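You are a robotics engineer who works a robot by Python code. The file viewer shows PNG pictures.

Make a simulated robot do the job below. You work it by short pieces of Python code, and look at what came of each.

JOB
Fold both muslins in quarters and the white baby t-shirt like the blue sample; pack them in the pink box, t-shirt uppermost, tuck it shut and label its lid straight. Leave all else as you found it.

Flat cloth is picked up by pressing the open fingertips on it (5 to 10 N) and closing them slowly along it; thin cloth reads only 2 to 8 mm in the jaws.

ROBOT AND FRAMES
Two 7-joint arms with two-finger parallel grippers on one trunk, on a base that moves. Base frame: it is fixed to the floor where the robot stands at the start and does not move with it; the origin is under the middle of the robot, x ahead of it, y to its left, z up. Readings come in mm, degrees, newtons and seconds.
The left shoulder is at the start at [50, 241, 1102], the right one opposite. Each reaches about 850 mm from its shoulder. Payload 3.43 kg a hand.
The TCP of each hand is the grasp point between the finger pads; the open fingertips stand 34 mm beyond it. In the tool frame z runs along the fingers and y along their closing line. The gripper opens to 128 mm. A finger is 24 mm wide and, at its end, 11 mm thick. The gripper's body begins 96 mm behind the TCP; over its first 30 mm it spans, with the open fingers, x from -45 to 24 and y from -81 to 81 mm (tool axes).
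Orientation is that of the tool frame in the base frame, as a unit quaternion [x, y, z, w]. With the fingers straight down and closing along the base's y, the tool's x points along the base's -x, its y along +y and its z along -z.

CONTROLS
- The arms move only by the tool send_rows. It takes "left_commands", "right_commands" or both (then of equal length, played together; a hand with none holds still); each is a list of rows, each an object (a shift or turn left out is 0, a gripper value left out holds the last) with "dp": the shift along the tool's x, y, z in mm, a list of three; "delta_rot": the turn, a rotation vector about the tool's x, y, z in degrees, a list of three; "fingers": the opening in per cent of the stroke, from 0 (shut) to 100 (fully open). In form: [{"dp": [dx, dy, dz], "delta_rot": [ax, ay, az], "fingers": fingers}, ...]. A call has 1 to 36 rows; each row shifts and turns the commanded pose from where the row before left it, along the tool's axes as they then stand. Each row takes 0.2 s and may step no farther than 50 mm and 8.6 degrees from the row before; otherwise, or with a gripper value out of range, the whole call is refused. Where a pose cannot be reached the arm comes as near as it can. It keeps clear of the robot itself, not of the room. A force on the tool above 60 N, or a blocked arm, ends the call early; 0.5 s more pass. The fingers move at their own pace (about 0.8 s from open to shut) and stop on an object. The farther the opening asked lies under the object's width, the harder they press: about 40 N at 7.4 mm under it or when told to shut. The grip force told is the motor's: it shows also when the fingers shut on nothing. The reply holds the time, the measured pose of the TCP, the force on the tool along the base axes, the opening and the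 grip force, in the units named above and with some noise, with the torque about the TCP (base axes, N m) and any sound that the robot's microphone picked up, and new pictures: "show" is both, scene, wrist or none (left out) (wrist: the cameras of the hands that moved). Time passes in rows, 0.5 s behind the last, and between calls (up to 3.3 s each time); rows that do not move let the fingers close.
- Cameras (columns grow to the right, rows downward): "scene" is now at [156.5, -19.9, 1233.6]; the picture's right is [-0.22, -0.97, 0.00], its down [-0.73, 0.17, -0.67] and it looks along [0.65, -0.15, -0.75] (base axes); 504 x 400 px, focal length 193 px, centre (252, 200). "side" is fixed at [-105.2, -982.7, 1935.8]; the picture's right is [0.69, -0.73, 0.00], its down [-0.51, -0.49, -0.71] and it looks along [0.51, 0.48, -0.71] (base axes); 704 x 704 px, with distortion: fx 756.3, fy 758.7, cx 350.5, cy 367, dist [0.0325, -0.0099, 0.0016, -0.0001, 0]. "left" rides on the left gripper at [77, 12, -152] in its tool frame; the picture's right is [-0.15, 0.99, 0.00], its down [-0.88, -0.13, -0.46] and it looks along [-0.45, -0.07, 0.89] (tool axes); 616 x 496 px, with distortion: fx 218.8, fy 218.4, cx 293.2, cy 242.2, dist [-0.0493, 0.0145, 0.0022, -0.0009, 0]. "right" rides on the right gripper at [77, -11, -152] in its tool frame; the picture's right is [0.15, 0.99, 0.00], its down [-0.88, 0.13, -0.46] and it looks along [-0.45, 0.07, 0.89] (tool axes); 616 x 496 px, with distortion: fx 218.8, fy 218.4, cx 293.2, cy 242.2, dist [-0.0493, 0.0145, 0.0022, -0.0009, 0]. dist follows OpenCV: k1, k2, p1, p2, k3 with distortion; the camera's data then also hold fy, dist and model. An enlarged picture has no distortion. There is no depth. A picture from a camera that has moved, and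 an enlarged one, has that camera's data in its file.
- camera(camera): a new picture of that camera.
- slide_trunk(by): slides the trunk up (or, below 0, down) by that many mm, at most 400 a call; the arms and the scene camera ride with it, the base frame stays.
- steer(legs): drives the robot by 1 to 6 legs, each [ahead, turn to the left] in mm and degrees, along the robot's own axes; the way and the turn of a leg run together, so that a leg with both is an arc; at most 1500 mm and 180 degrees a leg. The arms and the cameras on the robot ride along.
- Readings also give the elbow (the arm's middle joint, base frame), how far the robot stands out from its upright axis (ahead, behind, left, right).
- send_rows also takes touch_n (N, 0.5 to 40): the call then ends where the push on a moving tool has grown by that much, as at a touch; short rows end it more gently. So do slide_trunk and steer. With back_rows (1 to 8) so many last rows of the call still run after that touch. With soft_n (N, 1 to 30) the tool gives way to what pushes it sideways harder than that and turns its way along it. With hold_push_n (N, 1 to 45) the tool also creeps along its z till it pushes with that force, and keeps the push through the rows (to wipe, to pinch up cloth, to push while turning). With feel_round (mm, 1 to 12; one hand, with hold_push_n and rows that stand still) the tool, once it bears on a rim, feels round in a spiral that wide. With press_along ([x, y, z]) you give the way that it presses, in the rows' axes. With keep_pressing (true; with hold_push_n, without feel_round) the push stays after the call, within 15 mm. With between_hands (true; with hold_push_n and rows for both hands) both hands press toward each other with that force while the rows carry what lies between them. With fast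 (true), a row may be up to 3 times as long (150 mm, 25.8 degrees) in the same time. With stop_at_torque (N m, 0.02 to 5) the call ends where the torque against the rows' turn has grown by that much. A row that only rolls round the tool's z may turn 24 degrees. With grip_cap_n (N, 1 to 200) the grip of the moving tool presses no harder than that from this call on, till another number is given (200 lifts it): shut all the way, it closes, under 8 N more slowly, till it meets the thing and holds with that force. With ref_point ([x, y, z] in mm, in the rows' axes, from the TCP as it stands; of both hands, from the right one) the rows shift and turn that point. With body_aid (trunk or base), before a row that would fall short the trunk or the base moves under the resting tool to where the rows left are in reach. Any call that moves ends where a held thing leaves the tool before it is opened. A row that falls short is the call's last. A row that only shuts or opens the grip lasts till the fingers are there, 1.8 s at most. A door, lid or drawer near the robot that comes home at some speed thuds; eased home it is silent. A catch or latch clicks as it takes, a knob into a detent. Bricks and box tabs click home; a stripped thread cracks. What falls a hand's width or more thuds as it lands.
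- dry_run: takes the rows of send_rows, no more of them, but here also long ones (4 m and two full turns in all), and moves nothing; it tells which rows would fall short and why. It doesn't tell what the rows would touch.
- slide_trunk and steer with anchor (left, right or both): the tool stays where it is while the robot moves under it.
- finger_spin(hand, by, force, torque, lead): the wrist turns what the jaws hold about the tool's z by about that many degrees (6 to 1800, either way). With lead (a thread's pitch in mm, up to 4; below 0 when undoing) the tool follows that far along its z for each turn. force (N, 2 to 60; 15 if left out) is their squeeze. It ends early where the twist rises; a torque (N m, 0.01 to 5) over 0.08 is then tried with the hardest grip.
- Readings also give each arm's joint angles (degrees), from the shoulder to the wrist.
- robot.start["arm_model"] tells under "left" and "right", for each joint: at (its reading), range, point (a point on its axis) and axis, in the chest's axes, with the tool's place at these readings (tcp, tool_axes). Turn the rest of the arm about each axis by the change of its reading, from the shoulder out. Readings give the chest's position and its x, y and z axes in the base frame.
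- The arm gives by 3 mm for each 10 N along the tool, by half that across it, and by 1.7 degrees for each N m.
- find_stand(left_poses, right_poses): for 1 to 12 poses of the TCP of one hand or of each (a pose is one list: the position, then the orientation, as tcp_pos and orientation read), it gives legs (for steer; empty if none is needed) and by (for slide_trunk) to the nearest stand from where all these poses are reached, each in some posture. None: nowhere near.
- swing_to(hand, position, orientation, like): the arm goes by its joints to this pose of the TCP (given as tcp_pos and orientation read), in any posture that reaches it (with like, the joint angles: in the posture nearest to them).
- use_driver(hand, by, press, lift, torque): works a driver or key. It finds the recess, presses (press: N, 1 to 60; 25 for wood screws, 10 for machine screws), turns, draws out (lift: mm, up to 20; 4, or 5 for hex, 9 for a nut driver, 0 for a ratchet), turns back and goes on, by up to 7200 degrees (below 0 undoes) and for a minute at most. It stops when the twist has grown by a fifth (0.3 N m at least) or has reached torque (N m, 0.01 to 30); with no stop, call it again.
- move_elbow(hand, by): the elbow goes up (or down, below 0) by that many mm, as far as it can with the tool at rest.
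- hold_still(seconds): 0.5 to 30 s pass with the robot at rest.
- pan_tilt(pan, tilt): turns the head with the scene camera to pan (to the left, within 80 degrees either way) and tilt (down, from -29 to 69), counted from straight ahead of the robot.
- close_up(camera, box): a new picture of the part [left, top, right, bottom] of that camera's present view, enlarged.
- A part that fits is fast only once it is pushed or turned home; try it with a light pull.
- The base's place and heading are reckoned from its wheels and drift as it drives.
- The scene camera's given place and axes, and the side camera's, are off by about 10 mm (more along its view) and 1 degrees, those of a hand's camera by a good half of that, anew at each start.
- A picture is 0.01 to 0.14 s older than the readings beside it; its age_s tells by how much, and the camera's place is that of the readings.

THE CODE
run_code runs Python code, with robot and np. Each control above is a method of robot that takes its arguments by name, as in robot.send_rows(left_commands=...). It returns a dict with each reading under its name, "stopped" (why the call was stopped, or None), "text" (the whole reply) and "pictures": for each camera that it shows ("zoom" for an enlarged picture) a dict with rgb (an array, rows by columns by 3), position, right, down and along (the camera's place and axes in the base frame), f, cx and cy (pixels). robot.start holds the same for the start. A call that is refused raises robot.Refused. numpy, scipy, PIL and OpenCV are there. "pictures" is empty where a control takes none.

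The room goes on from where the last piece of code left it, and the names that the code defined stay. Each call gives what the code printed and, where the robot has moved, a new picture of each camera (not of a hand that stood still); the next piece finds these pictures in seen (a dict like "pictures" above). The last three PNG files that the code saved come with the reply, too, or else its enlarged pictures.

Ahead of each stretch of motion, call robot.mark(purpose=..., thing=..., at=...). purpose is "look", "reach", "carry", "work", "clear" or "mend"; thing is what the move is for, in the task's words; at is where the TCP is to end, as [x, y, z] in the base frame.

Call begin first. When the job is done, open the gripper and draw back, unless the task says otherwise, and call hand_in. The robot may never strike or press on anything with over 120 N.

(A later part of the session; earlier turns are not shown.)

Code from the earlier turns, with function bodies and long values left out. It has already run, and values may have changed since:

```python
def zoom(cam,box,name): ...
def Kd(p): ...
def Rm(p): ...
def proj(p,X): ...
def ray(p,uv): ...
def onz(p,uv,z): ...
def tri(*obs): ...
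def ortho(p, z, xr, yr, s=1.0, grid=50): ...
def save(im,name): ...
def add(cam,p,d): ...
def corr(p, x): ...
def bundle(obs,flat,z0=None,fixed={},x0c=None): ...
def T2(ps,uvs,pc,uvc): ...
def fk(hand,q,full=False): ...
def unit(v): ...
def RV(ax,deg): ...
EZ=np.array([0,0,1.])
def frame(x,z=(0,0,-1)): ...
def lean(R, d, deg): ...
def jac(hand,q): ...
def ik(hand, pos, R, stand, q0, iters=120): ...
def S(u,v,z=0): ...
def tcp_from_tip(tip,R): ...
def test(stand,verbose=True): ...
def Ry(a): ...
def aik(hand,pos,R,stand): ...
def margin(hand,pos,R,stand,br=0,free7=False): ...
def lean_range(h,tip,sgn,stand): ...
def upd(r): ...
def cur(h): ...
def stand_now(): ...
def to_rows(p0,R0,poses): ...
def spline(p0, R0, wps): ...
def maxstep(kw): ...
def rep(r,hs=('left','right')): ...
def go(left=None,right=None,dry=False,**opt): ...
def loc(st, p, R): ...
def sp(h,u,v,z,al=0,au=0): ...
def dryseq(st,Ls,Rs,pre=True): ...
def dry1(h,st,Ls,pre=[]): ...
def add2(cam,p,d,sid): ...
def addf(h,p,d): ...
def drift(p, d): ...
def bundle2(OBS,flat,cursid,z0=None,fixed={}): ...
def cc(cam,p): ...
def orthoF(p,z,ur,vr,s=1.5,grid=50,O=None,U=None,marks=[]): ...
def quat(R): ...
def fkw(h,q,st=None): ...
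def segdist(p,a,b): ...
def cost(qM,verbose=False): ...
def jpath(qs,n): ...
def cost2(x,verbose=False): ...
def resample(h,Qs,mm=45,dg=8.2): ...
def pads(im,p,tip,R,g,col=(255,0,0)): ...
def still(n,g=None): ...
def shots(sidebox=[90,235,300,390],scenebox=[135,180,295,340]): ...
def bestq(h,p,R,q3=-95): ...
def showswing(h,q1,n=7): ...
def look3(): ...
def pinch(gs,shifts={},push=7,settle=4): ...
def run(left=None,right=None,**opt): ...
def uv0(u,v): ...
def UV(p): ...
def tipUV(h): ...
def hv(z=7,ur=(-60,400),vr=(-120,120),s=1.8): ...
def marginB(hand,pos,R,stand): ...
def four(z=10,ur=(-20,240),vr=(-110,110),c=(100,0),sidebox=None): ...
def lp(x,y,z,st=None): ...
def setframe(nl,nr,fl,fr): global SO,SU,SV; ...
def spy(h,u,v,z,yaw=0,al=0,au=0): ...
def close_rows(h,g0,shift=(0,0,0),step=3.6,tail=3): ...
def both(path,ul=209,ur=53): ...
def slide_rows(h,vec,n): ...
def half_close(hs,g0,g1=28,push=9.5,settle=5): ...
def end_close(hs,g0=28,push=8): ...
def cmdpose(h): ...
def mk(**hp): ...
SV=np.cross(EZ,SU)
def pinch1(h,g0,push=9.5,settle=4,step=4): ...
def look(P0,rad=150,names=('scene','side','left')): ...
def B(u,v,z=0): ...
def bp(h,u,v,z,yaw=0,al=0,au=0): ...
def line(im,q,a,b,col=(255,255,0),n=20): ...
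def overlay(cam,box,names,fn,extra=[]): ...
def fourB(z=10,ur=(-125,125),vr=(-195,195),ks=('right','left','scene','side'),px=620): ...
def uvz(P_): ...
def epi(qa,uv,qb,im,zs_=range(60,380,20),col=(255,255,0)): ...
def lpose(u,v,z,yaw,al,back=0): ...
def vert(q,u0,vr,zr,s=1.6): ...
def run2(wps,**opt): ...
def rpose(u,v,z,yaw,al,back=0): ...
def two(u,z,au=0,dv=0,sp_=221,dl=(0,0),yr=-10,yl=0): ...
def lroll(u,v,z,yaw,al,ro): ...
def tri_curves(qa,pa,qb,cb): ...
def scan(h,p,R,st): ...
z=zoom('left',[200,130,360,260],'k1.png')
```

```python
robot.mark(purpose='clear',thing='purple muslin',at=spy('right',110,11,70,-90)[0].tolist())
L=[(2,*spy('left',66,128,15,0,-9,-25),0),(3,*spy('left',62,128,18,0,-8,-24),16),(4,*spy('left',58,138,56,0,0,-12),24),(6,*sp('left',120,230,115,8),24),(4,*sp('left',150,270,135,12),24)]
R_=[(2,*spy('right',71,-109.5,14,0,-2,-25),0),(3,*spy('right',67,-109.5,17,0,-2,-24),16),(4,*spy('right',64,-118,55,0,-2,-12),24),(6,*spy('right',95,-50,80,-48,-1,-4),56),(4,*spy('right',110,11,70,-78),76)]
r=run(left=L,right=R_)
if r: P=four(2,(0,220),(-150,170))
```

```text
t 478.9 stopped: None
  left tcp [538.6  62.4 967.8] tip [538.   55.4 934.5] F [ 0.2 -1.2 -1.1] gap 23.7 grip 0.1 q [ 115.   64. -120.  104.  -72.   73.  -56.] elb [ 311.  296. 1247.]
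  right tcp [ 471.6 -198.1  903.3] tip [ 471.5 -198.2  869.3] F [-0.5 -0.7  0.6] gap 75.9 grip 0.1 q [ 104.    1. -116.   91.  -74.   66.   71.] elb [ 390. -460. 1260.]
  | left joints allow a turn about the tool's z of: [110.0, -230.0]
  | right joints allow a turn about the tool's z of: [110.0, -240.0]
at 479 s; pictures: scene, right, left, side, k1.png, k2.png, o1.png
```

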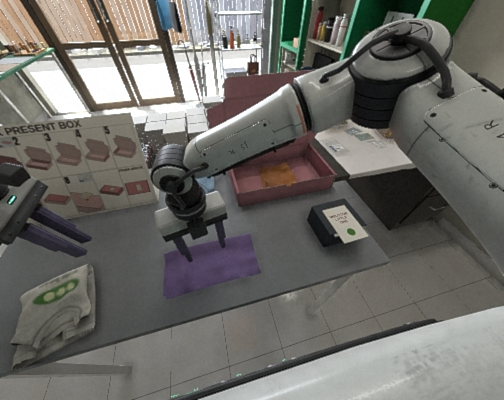

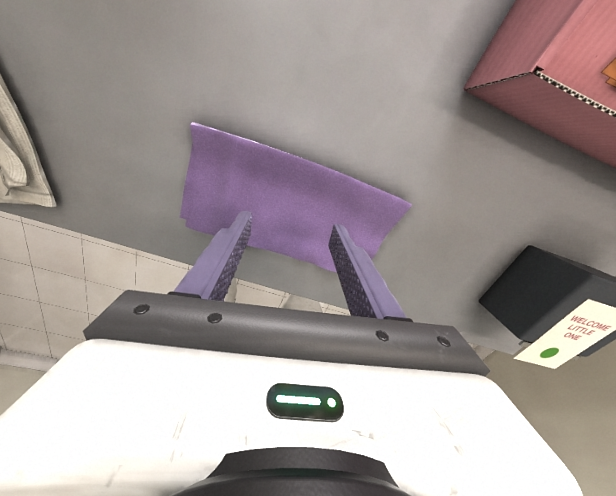

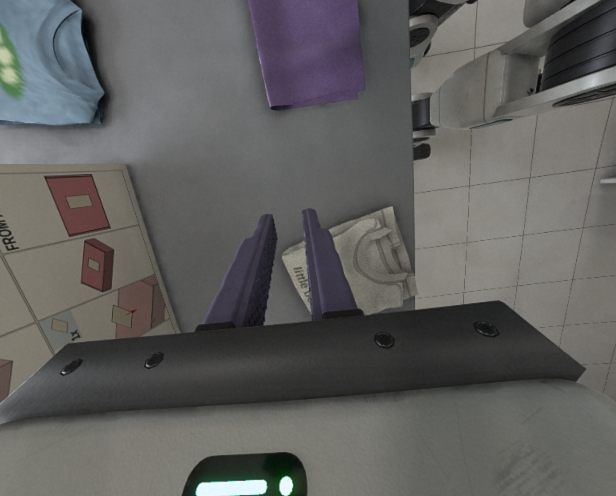

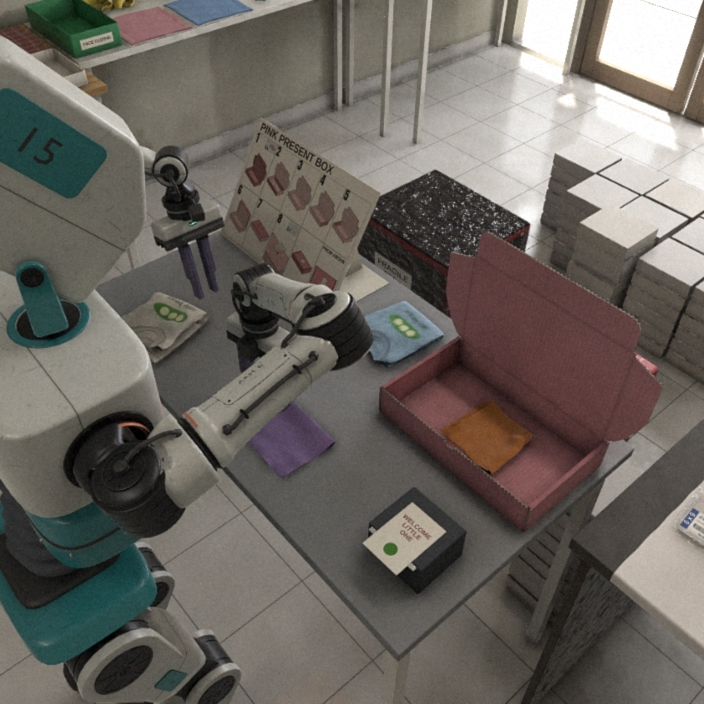

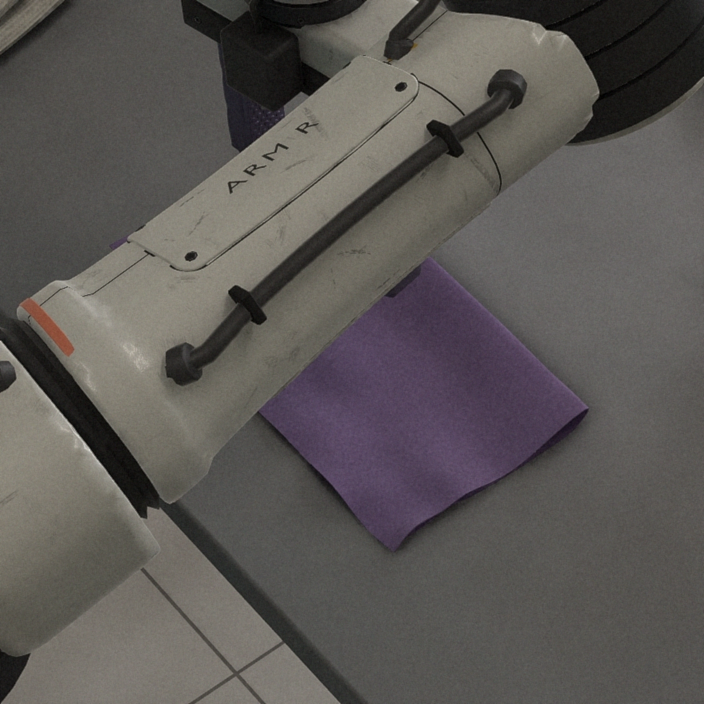

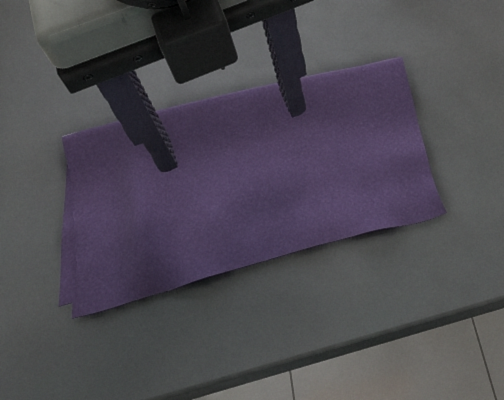

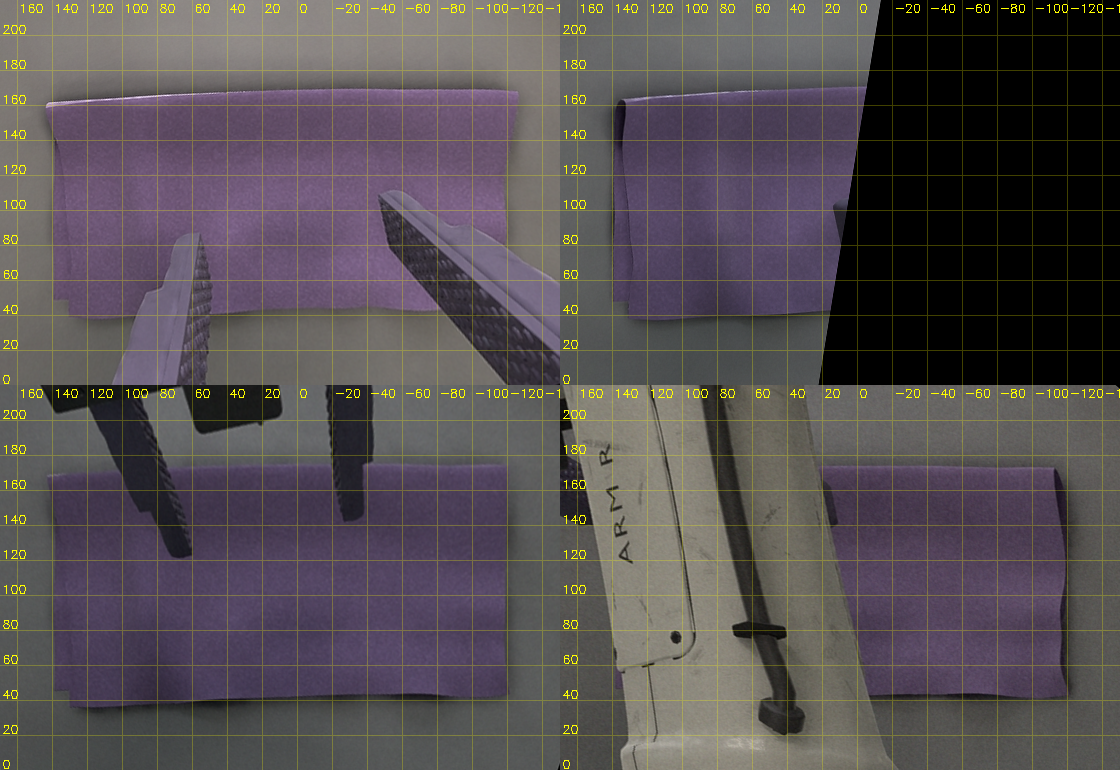

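```python
robot.mark(purpose='reach',thing='purple muslin',at=spy('right',124,9.5,4,-88.8)[0].tolist())
r=run(right=[(4,*spy('right',124,9.5,18,-88.8),76),(3,*spy('right',124,9.5,3,-88.8),76)])
robot.mark(purpose='work',thing='purple muslin',at=spy('right',124,9.5,0,-88.8)[0].tolist())
r=half_close(['right'],76,20,push=9.5,settle=5)
P=four(2,(0,220),(-140,160))
```

```text
t 480.6 stopped: None
  right tcp [ 486.5 -201.7  836.6] tip [ 486.6 -201.6  802.6] F [ 0.1 -1.2  2.5] gap 75.9 grip 0.1 q [  97.   -1. -121.   84.  -79.   60.   79.] elb [ 397. -449. 1219.]
  | right joints allow a turn about the tool's z of: [100.0, -250.0]
t 484.9 stopped: None
  right tcp [ 486.9 -201.5  836.4] tip [ 487.1 -201.4  802.4] F [ 0.4 -0.6  9.4] gap 19.1 grip 2.2 q [  97.   -1. -121.   84.  -79.   60.   79.] elb [ 397. -448. 1219.]
  | right joints allow a turn about the tool's z of: [100.0, -250.0]
at 485 s; pictures: scene, right, side, k1.png, k2.png, o1.png
```

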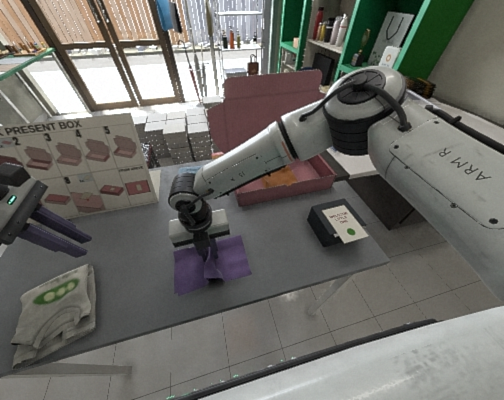

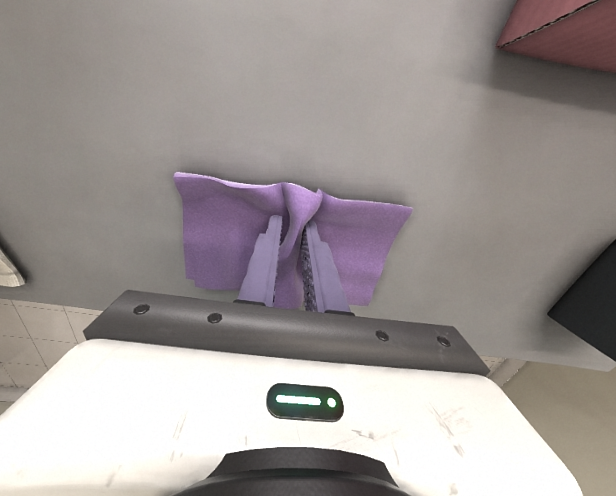

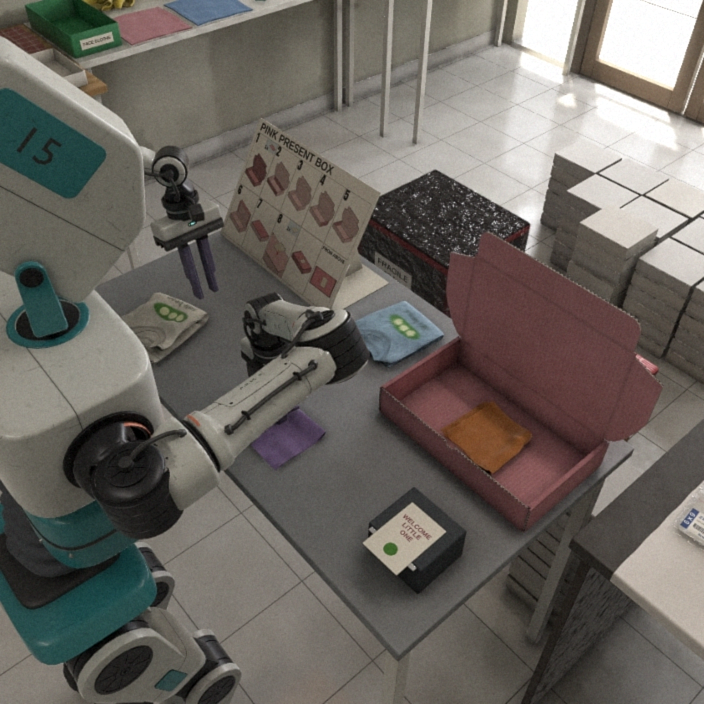

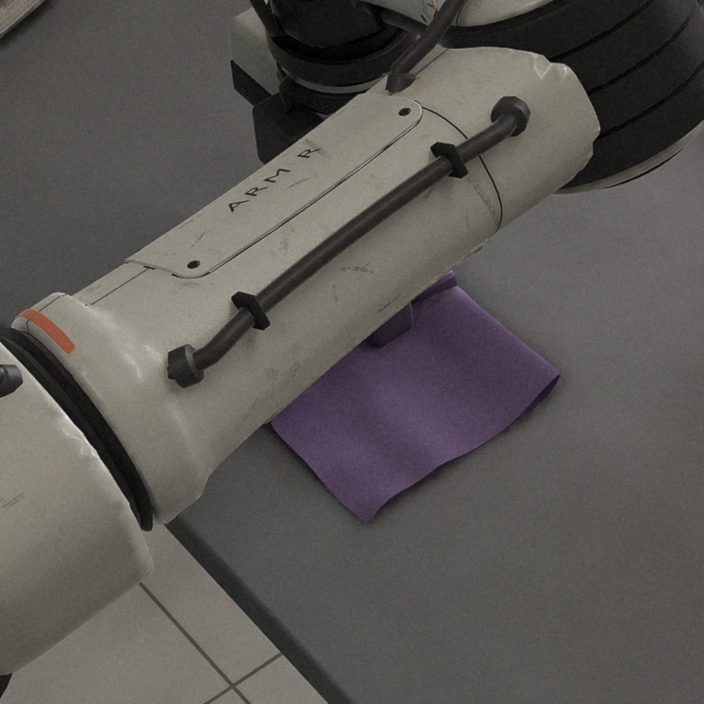

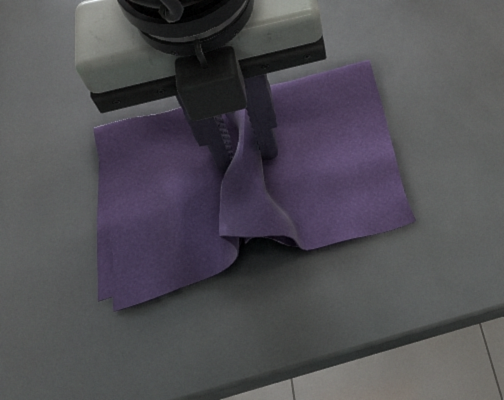

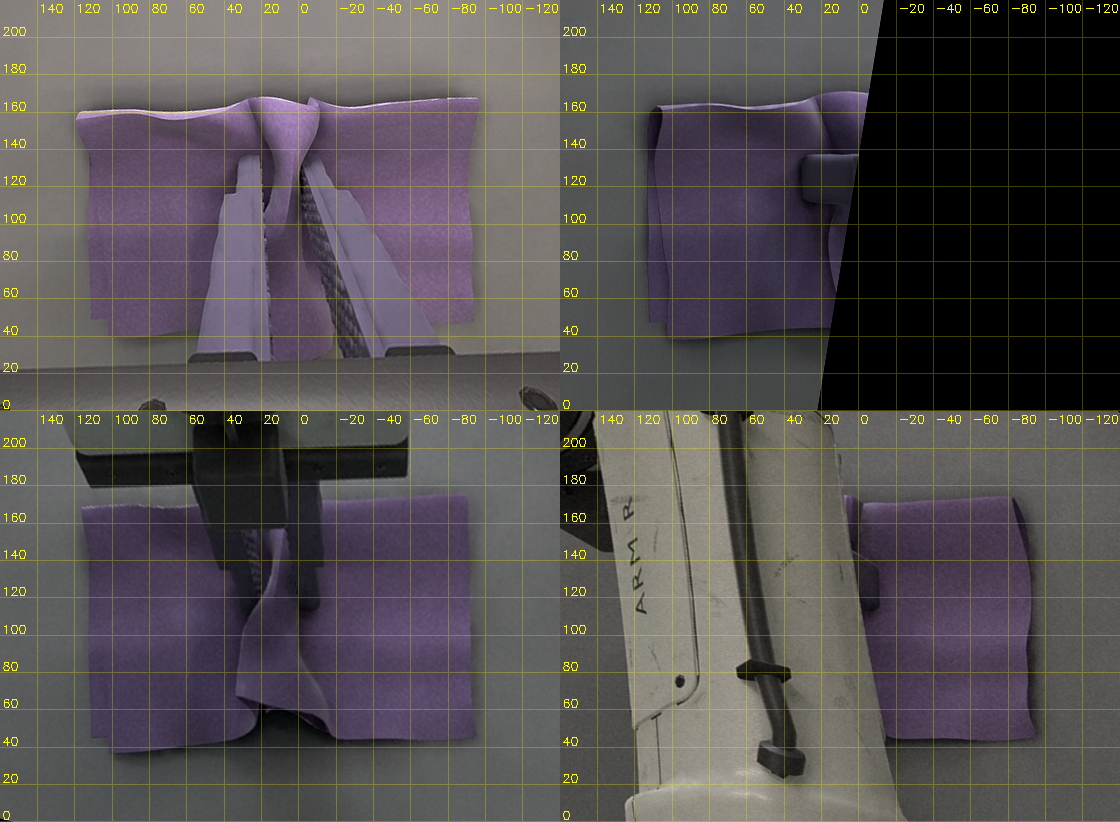

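```python
rows=[{'dp':[0,0,0],'delta_rot':[0,0,0],'fingers':float(g/1.28)} for g in (15,11,6)]+still(1)
r=upd(robot.send_rows(right_commands=rows,hold_push_n=6.5,keep_pressing=True)); rep(r,['right'])
P=four(2,(0,220),(-140,160))
z=zoom('right',[240,160,360,290],'k1.png')
```

```text
t 486.1 stopped: None
  right tcp [ 486.6 -201.2  836.5] tip [ 486.8 -201.1  802.5] F [ 0.9 -1.4  5.7] gap 6.2 grip 0.1 q [  97.   -1. -121.   85.  -79.   60.   79.] elb [ 397. -449. 1219.]
  | right joints allow a turn about the tool's z of: [100.0, -250.0]
at 486 s; pictures: scene, right, side, k2.png, o1.png, k1.png
```

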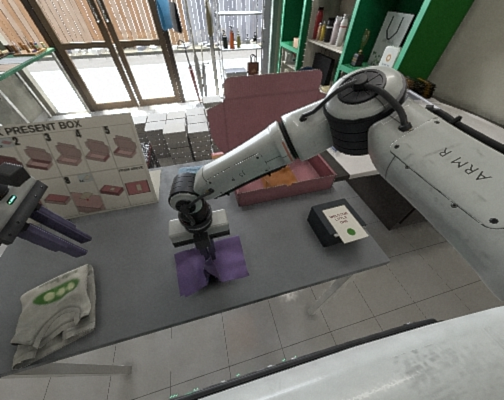

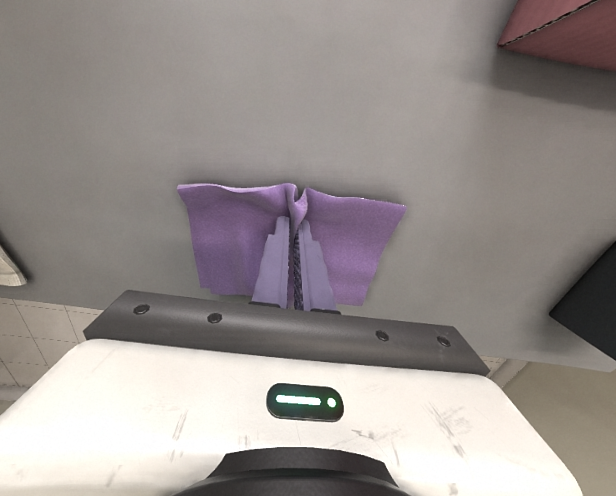

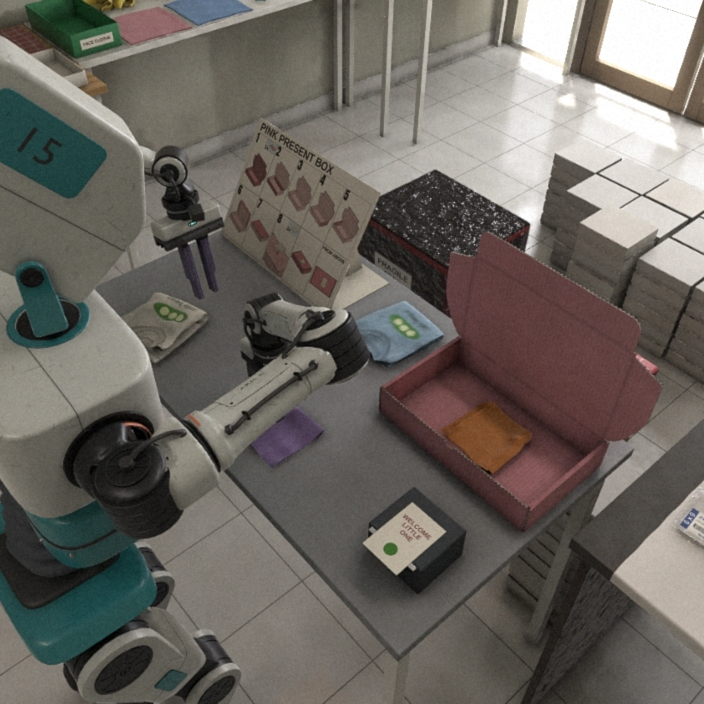

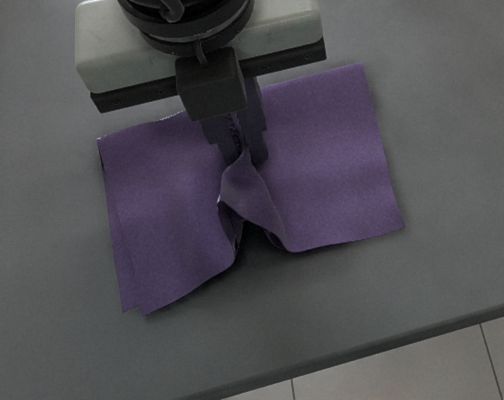

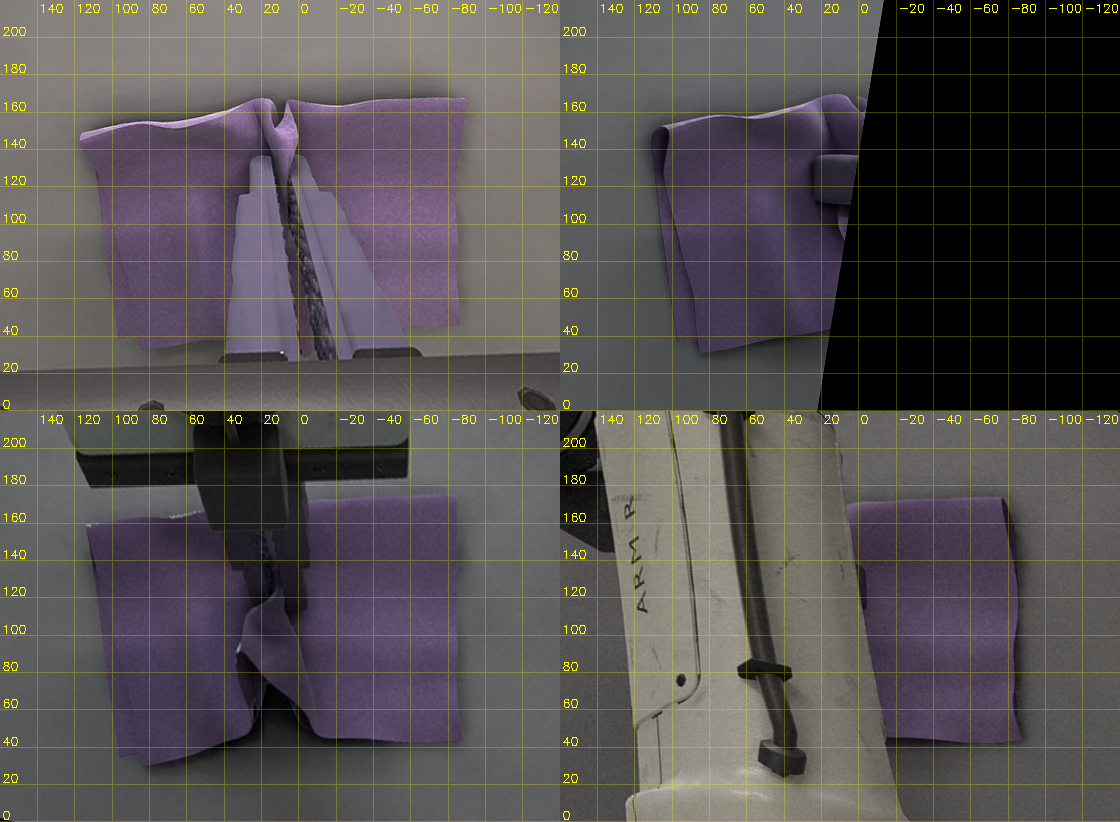

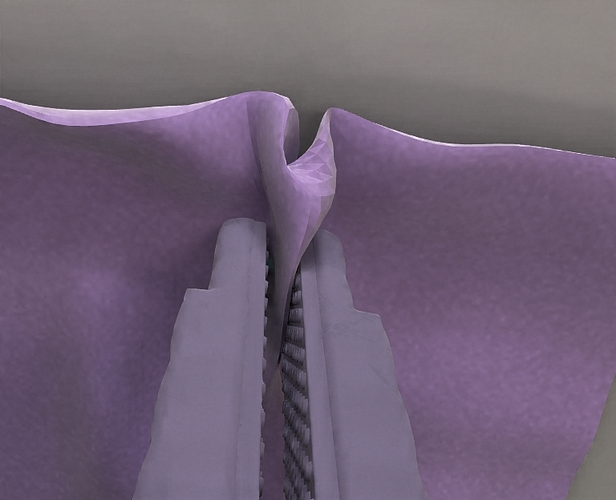

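```python
def lp_(u,v,z,yaw=0,al=38): 
    R=RV(EZ,yaw)@lean(frame(-SV),SV,al); return tcp_from_tip(S(u,v,z),R),R
robot.mark(purpose='mend',thing='purple muslin',at=lp_(97,62,12,6)[0].tolist())
r=run(left=[(6,*lp_(115,130,75,4,33),50),(4,*lp_(98,68,28,6),50),(3,*lp_(97,62,13,6),50)])
if r:
    pa=(cur('left')[1].T@np.array([0,0,-1.])).tolist()
    r=upd(robot.send_rows(left_commands=still(4),hold_push_n=5,press_along=pa,keep_pressing=True)); rep(r)
    print(tipUV('left'),tipUV('right'))
    P=four(2,(0,220),(-140,160))
```

```text
t 489.1 stopped: None
  left tcp [ 465.  -125.3  839.5] tip [ 465.  -146.1  812.6] F [ 1.1 -1.1 -1.3] gap 49.7 grip 0.1 q [  92.   52. -126.  114.  -77.   25.  -39.] elb [ 367.  254. 1187.]
  | left joints allow a turn about the tool's z of: [130.0, -240.0]
t 490.4 stopped: None
  left tcp [ 465.  -126.2  835.8] tip [ 465.  -147.1  809. ] F [0.7 0.9 4.8] gap 49.9 grip 0.0 q [  91.   52. -125.  114.  -77.   24.  -40.] elb [ 368.  253. 1184.]
  right tcp [ 486.6 -201.3  836.5] tip [ 486.8 -201.1  802.5] F [ 0.8 -0.6  7.4] gap 6.2 grip 0.1 q [  97.   -1. -121.   85.  -79.   60.   79.] elb [ 397. -450. 1219.]
  | left joints allow a turn about the tool's z of: [130.0, -240.0]
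[97.6 61.4  9.5] [124.9  10.    3. ]
at 490 s; pictures: scene, left, side, k1.png, k2.png, o1.png
```

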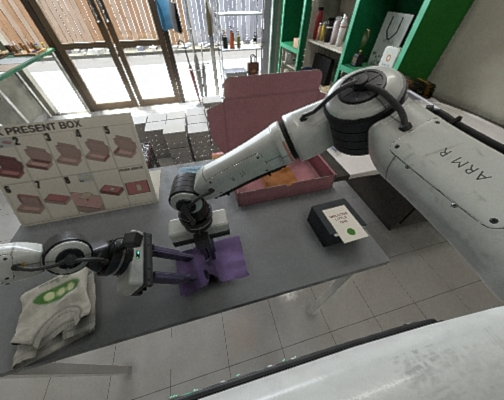

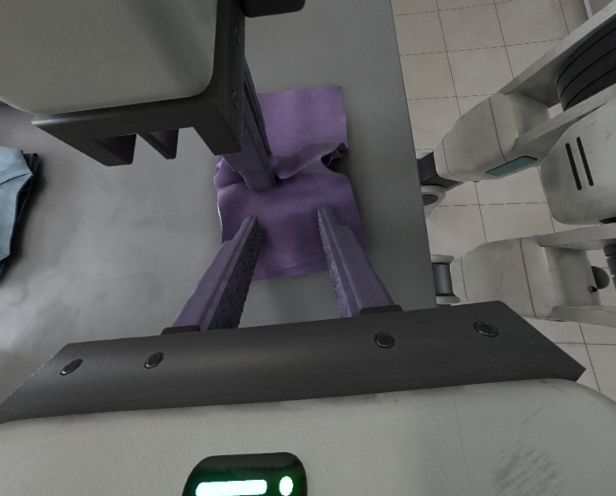

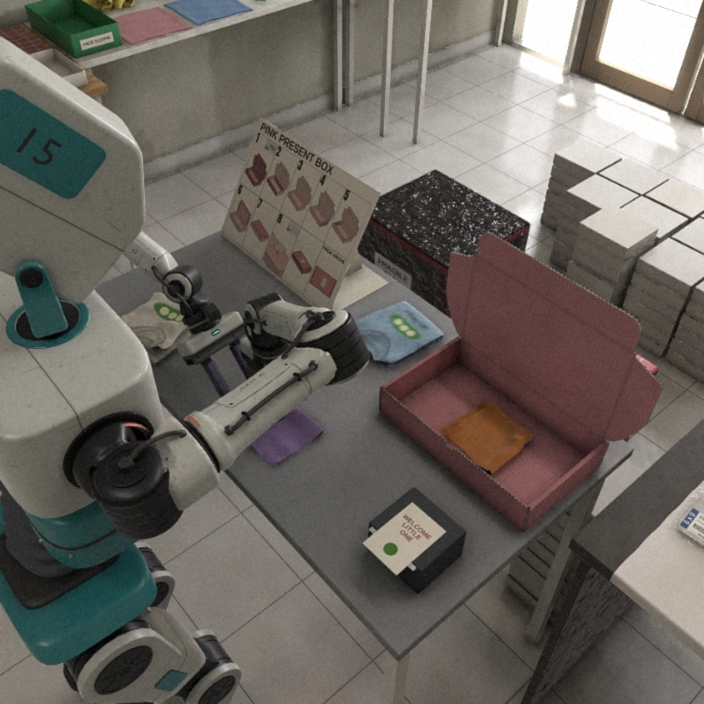

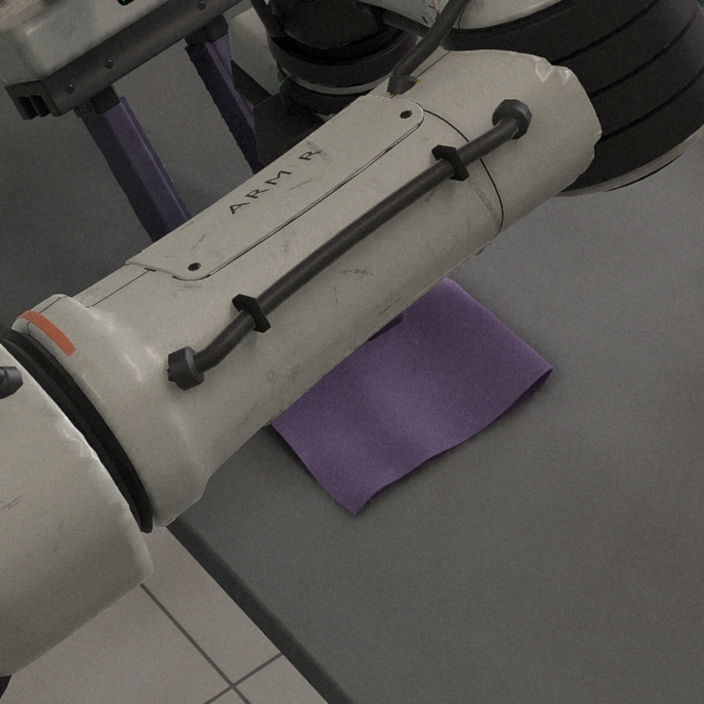

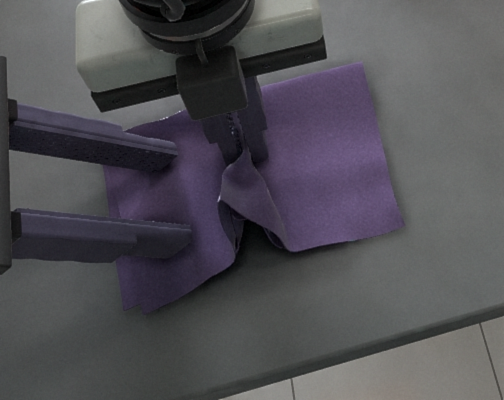

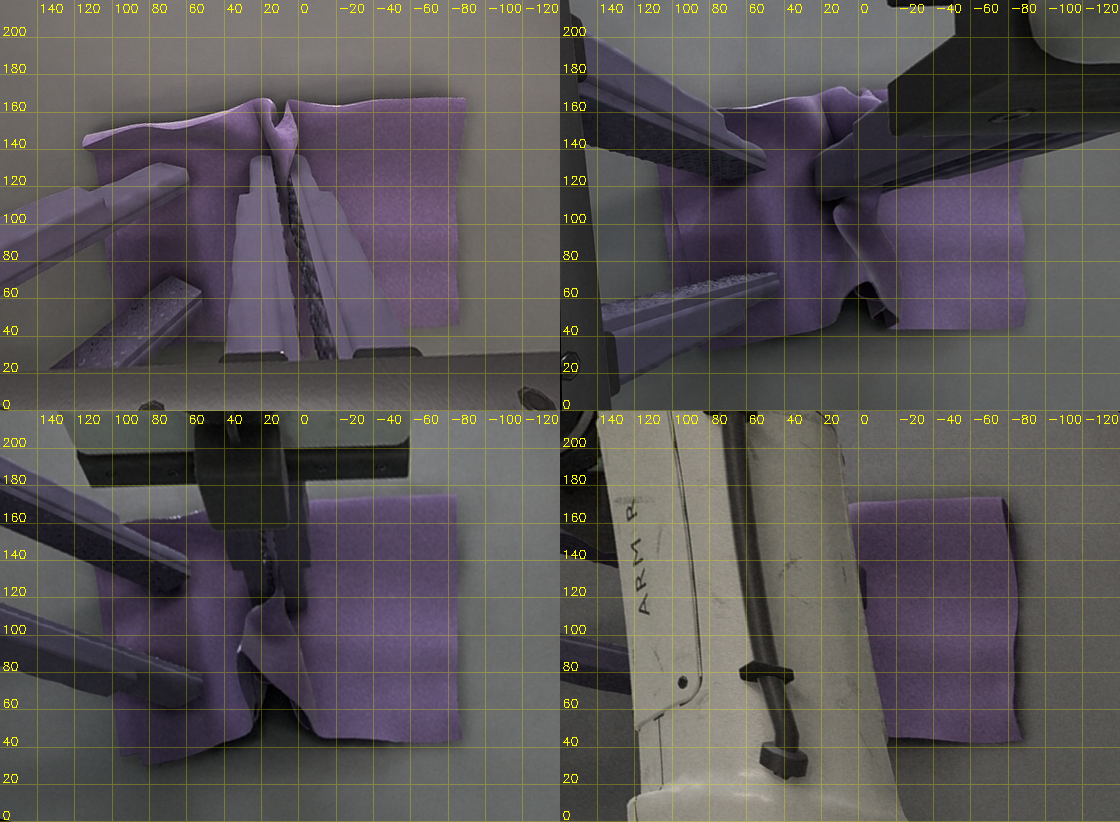

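```python
def rot_about(h,piv,deg,shift,n):
    p,R=cur(h); out=[]
    for i in range(1,n+1):
        Q=RV(EZ,deg*i/n); out.append((piv+Q@(p-piv)+np.array(shift)*i/n,Q@R))
    return p,R,out
```

```text
at 490 s; pictures: none, as the robot has not moved
```

```python
p,R,poses=rot_about('left',S(124,19,0),-8,1.5*SV,5)
rows=to_rows(p,R,poses)
pa=(R.T@np.array([0,0,-1.])).tolist()
robot.mark(purpose='mend',thing='purple muslin',at=poses[-1][0].tolist())
r=upd(robot.send_rows(left_commands=rows,hold_push_n=5,press_along=pa,keep_pressing=True)); rep(r)
print(tipUV('left'),tipUV('right'))
P=four(2,(0,220),(-140,160))
```

```text
t 491.8 stopped: None
  left tcp [ 473.8 -122.8  835.7] tip [ 470.9 -143.7  809.1] F [-0.6 -2.   3.6] gap 49.7 grip 0.0 q [  86.   52. -118.  107.  -65.   33.  -59.] elb [ 368.  251. 1169.]
  right tcp [ 486.6 -201.4  836.5] tip [ 486.8 -201.2  802.5] F [ 0.8 -0.6  6.9] gap 6.2 grip 0.0 q [  97.   -1. -121.   85.  -79.   60.   79.] elb [ 397. -450. 1219.]
  | left joints allow a turn about the tool's z of: [120.0, -260.0]
[103.2  65.4   9.6] [125.    9.9   3. ]
at 492 s; pictures: scene, left, side, k1.png, k2.png, o1.png
```

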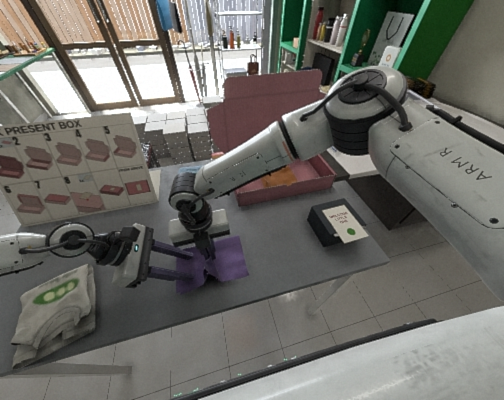

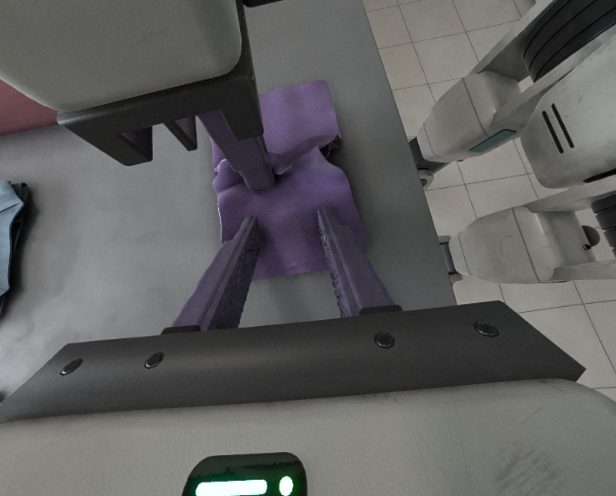

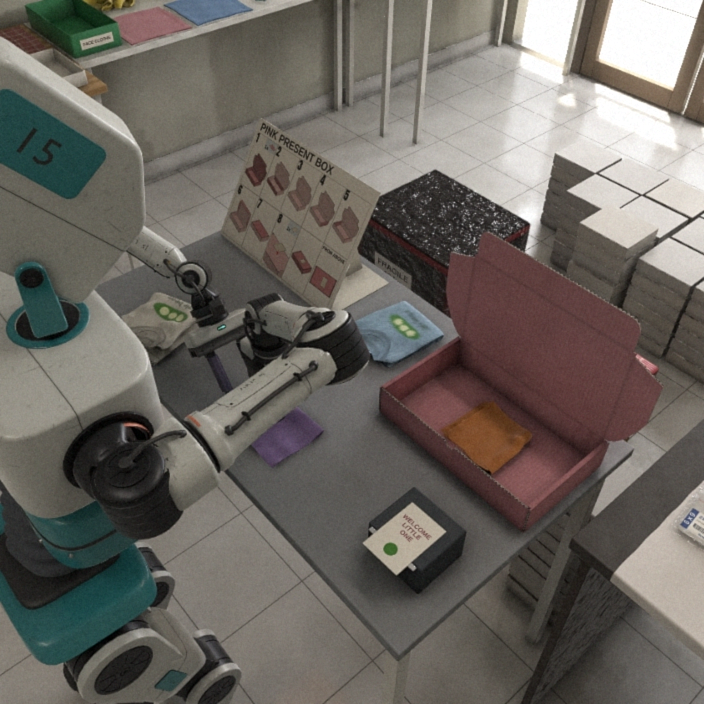

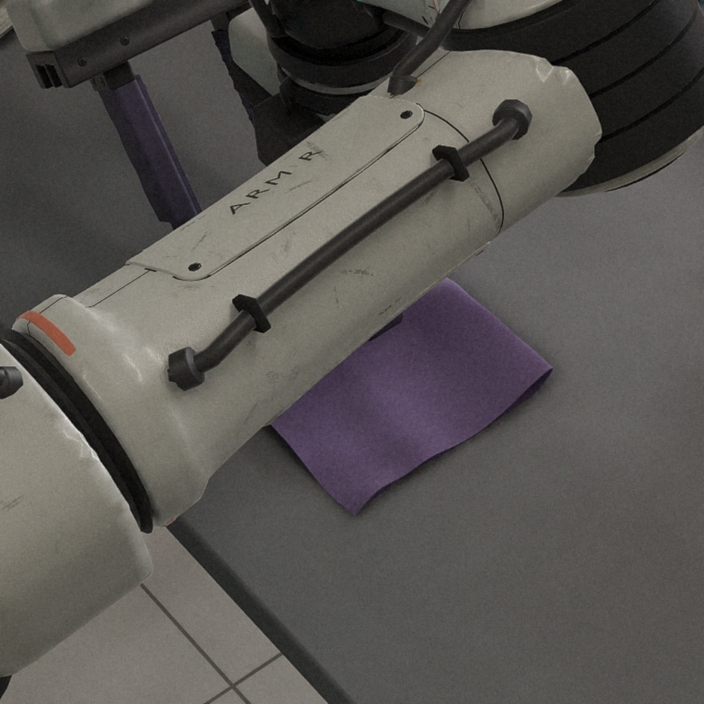

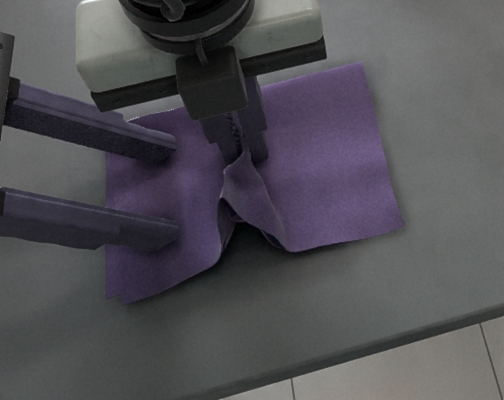

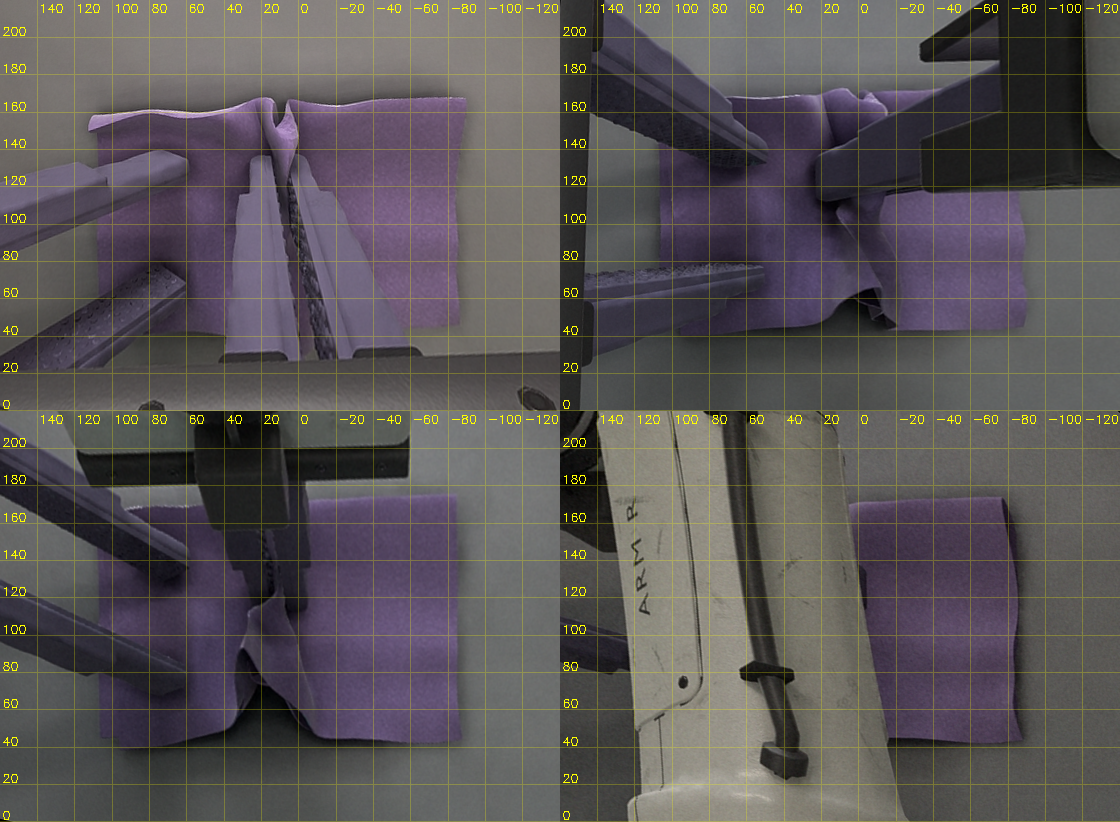

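```python
robot.mark(purpose='work',thing='purple muslin',at=(cur('right')[0]+[0,0,3]).tolist())
rows=[{'dp':[0,0,-1.5],'delta_rot':[0,0,0],'fingers':0},{'dp':[0,0,-1.5],'delta_rot':[0,0,0],'fingers':0},{'dp':[0,0,-1.0],'delta_rot':[0,0,0],'fingers':0}]
r=upd(robot.send_rows(right_commands=rows)); rep(r)
print(tipUV('left'),tipUV('right'))
P=four(2,(0,220),(-140,160))
```

```text
t 492.9 stopped: None
  left tcp [ 473.8 -123.3  835.7] tip [ 470.9 -144.2  809.1] F [-0.8 -1.2  5.4] gap 49.7 grip 0.0 q [  86.   52. -118.  107.  -66.   33.  -59.] elb [ 368.  251. 1169.]
  right tcp [ 486.3 -201.8  838.9] tip [ 486.5 -201.9  804.9] F [ 0.2 -0.2  1. ] gap 2.3 grip 39.9 q [  97.   -1. -121.   85.  -79.   60.   79.] elb [ 397. -449. 1220.]
  | right joints allow a turn about the tool's z of: [100.0, -250.0]
[103.2  64.9   9.6] [124.7   9.2   5.4]
at 493 s; pictures: scene, right, side, k1.png, k2.png, o1.png
```

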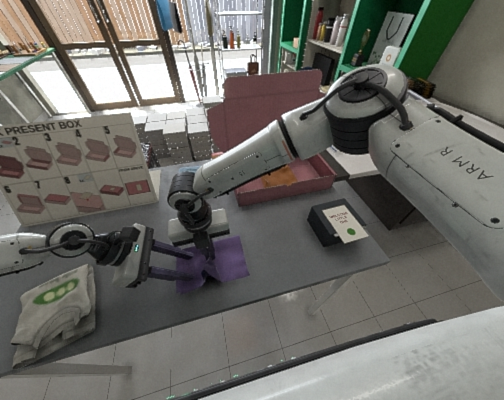

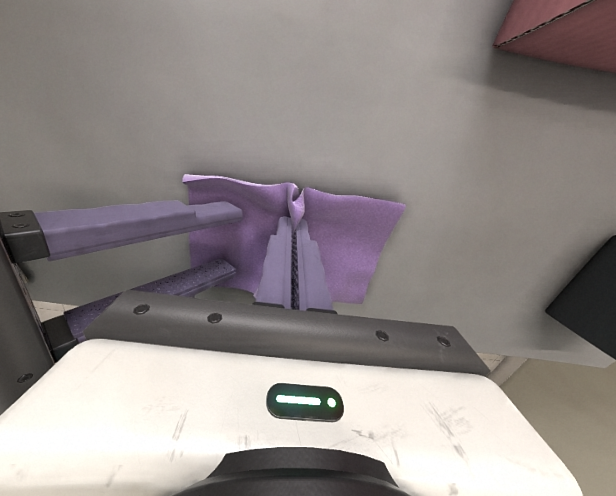

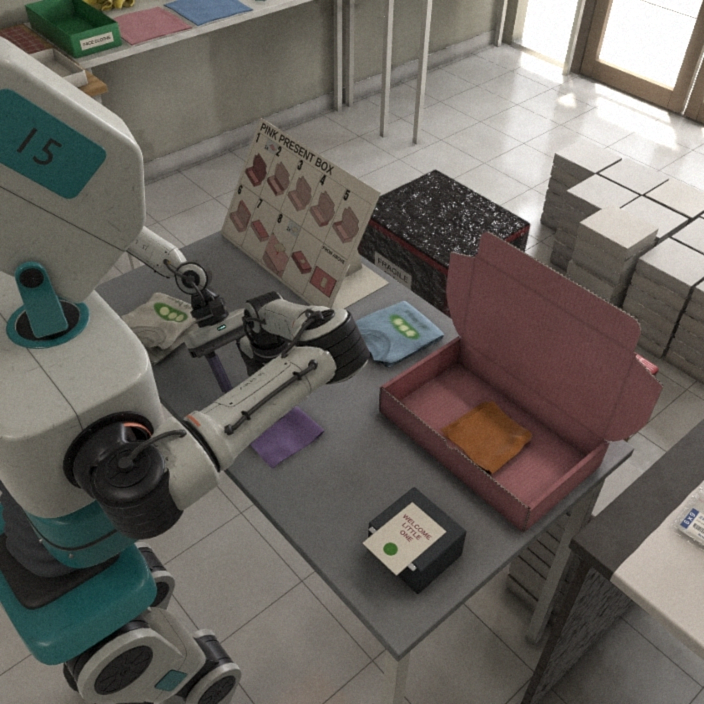

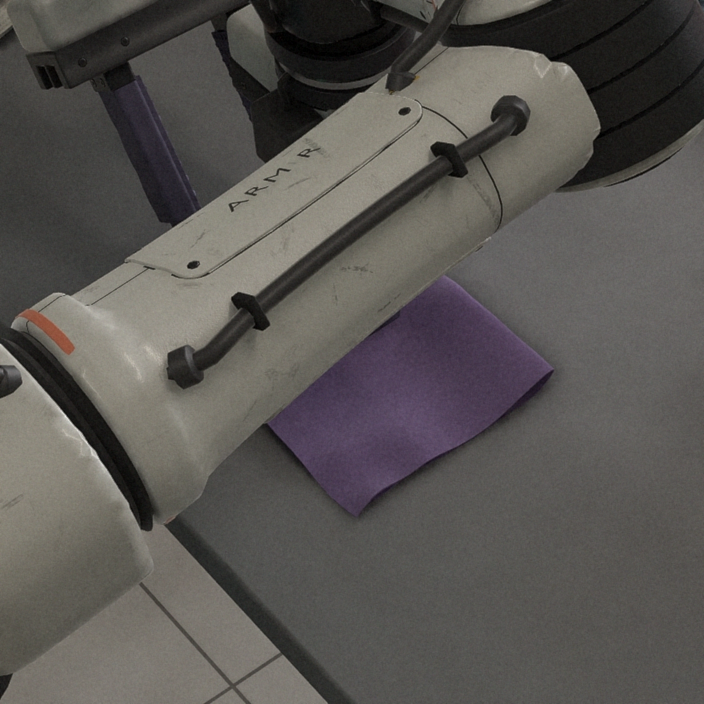

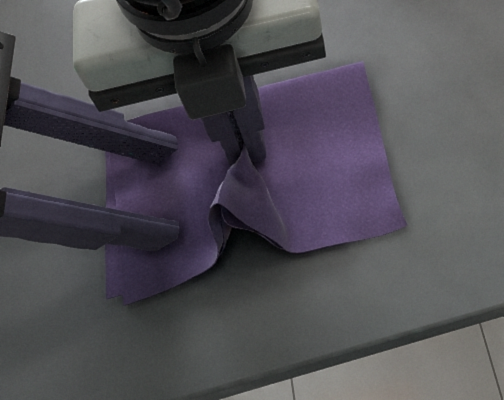

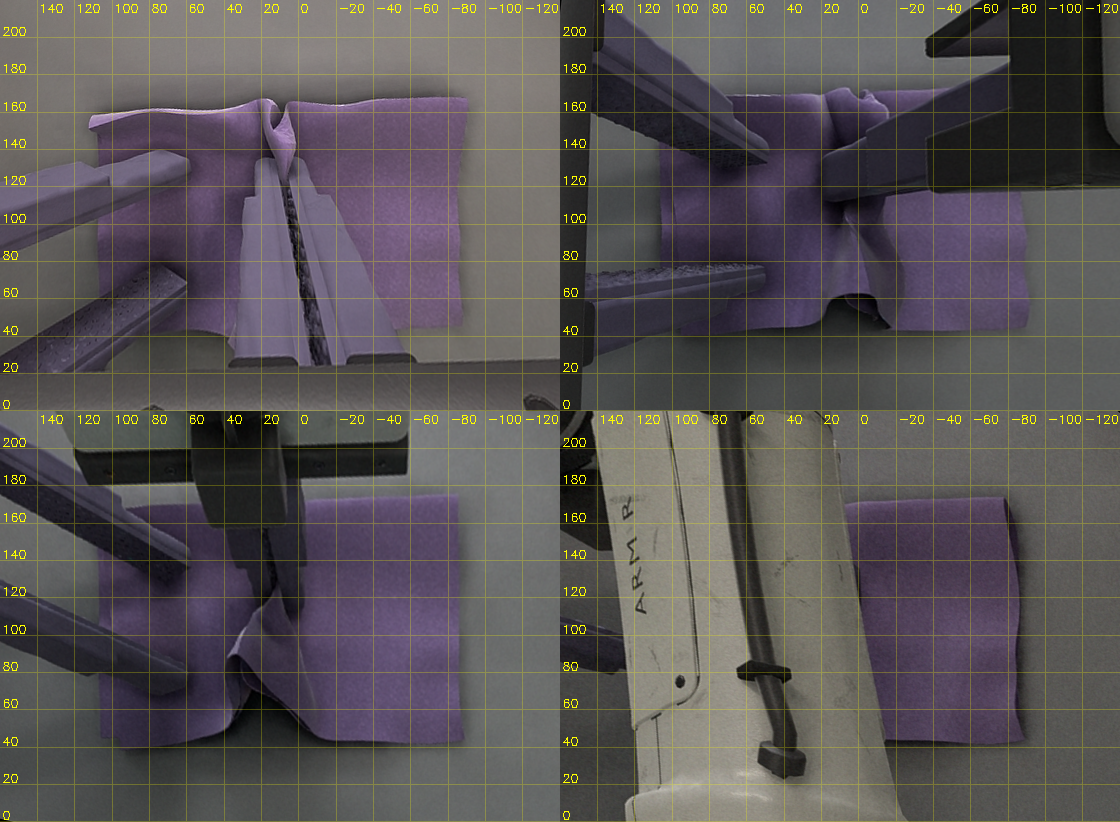

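```python
robot.mark(purpose='work',thing='purple muslin',at=spy('right',124.7,9.2,155,-88.8)[0].tolist())
pR,RR=cur('right')
L=[(3,*lp_(104,85,40,-2,37),50),(4,*lp_(120,170,95,-1,27),50),(6,*sp('left',150,280,140,12),50)]
R_=[(3,pR+[0,0,1.5],RR,0),(4,*spy('right',124.7,9.2,55,-88.8),0),(6,*spy('right',124.7,9.2,155,-88.8),0)]
r=run(left=L,right=R_)
P=look(S(115,10,110),130,('scene','side','left'))
```

```text
t 496.1 stopped: None
  left tcp [542.   72.4 972.1] tip [541.3  65.5 938.8] F [ 0.7 -1.4 -0.8] gap 49.7 grip 0.1 q [ 114.   65. -119.  102.  -72.   75.  -58.] elb [ 308.  298. 1244.]
  right tcp [ 487.3 -202.   987.9] tip [ 487.1 -202.   953.9] F [-0.7 -0.2  0.4] gap 2.3 grip 40.4 q [ 111.    4. -109.   88.  -67.   74.   76.] elb [ 378. -472. 1298.]
  | left joints allow a turn about the tool's z of: [110.0, -230.0]
  | right joints allow a turn about the tool's z of: [120.0, -250.0]
at 497 s; pictures: scene, right, left, side, k0.png, k1.png, k2.png
```

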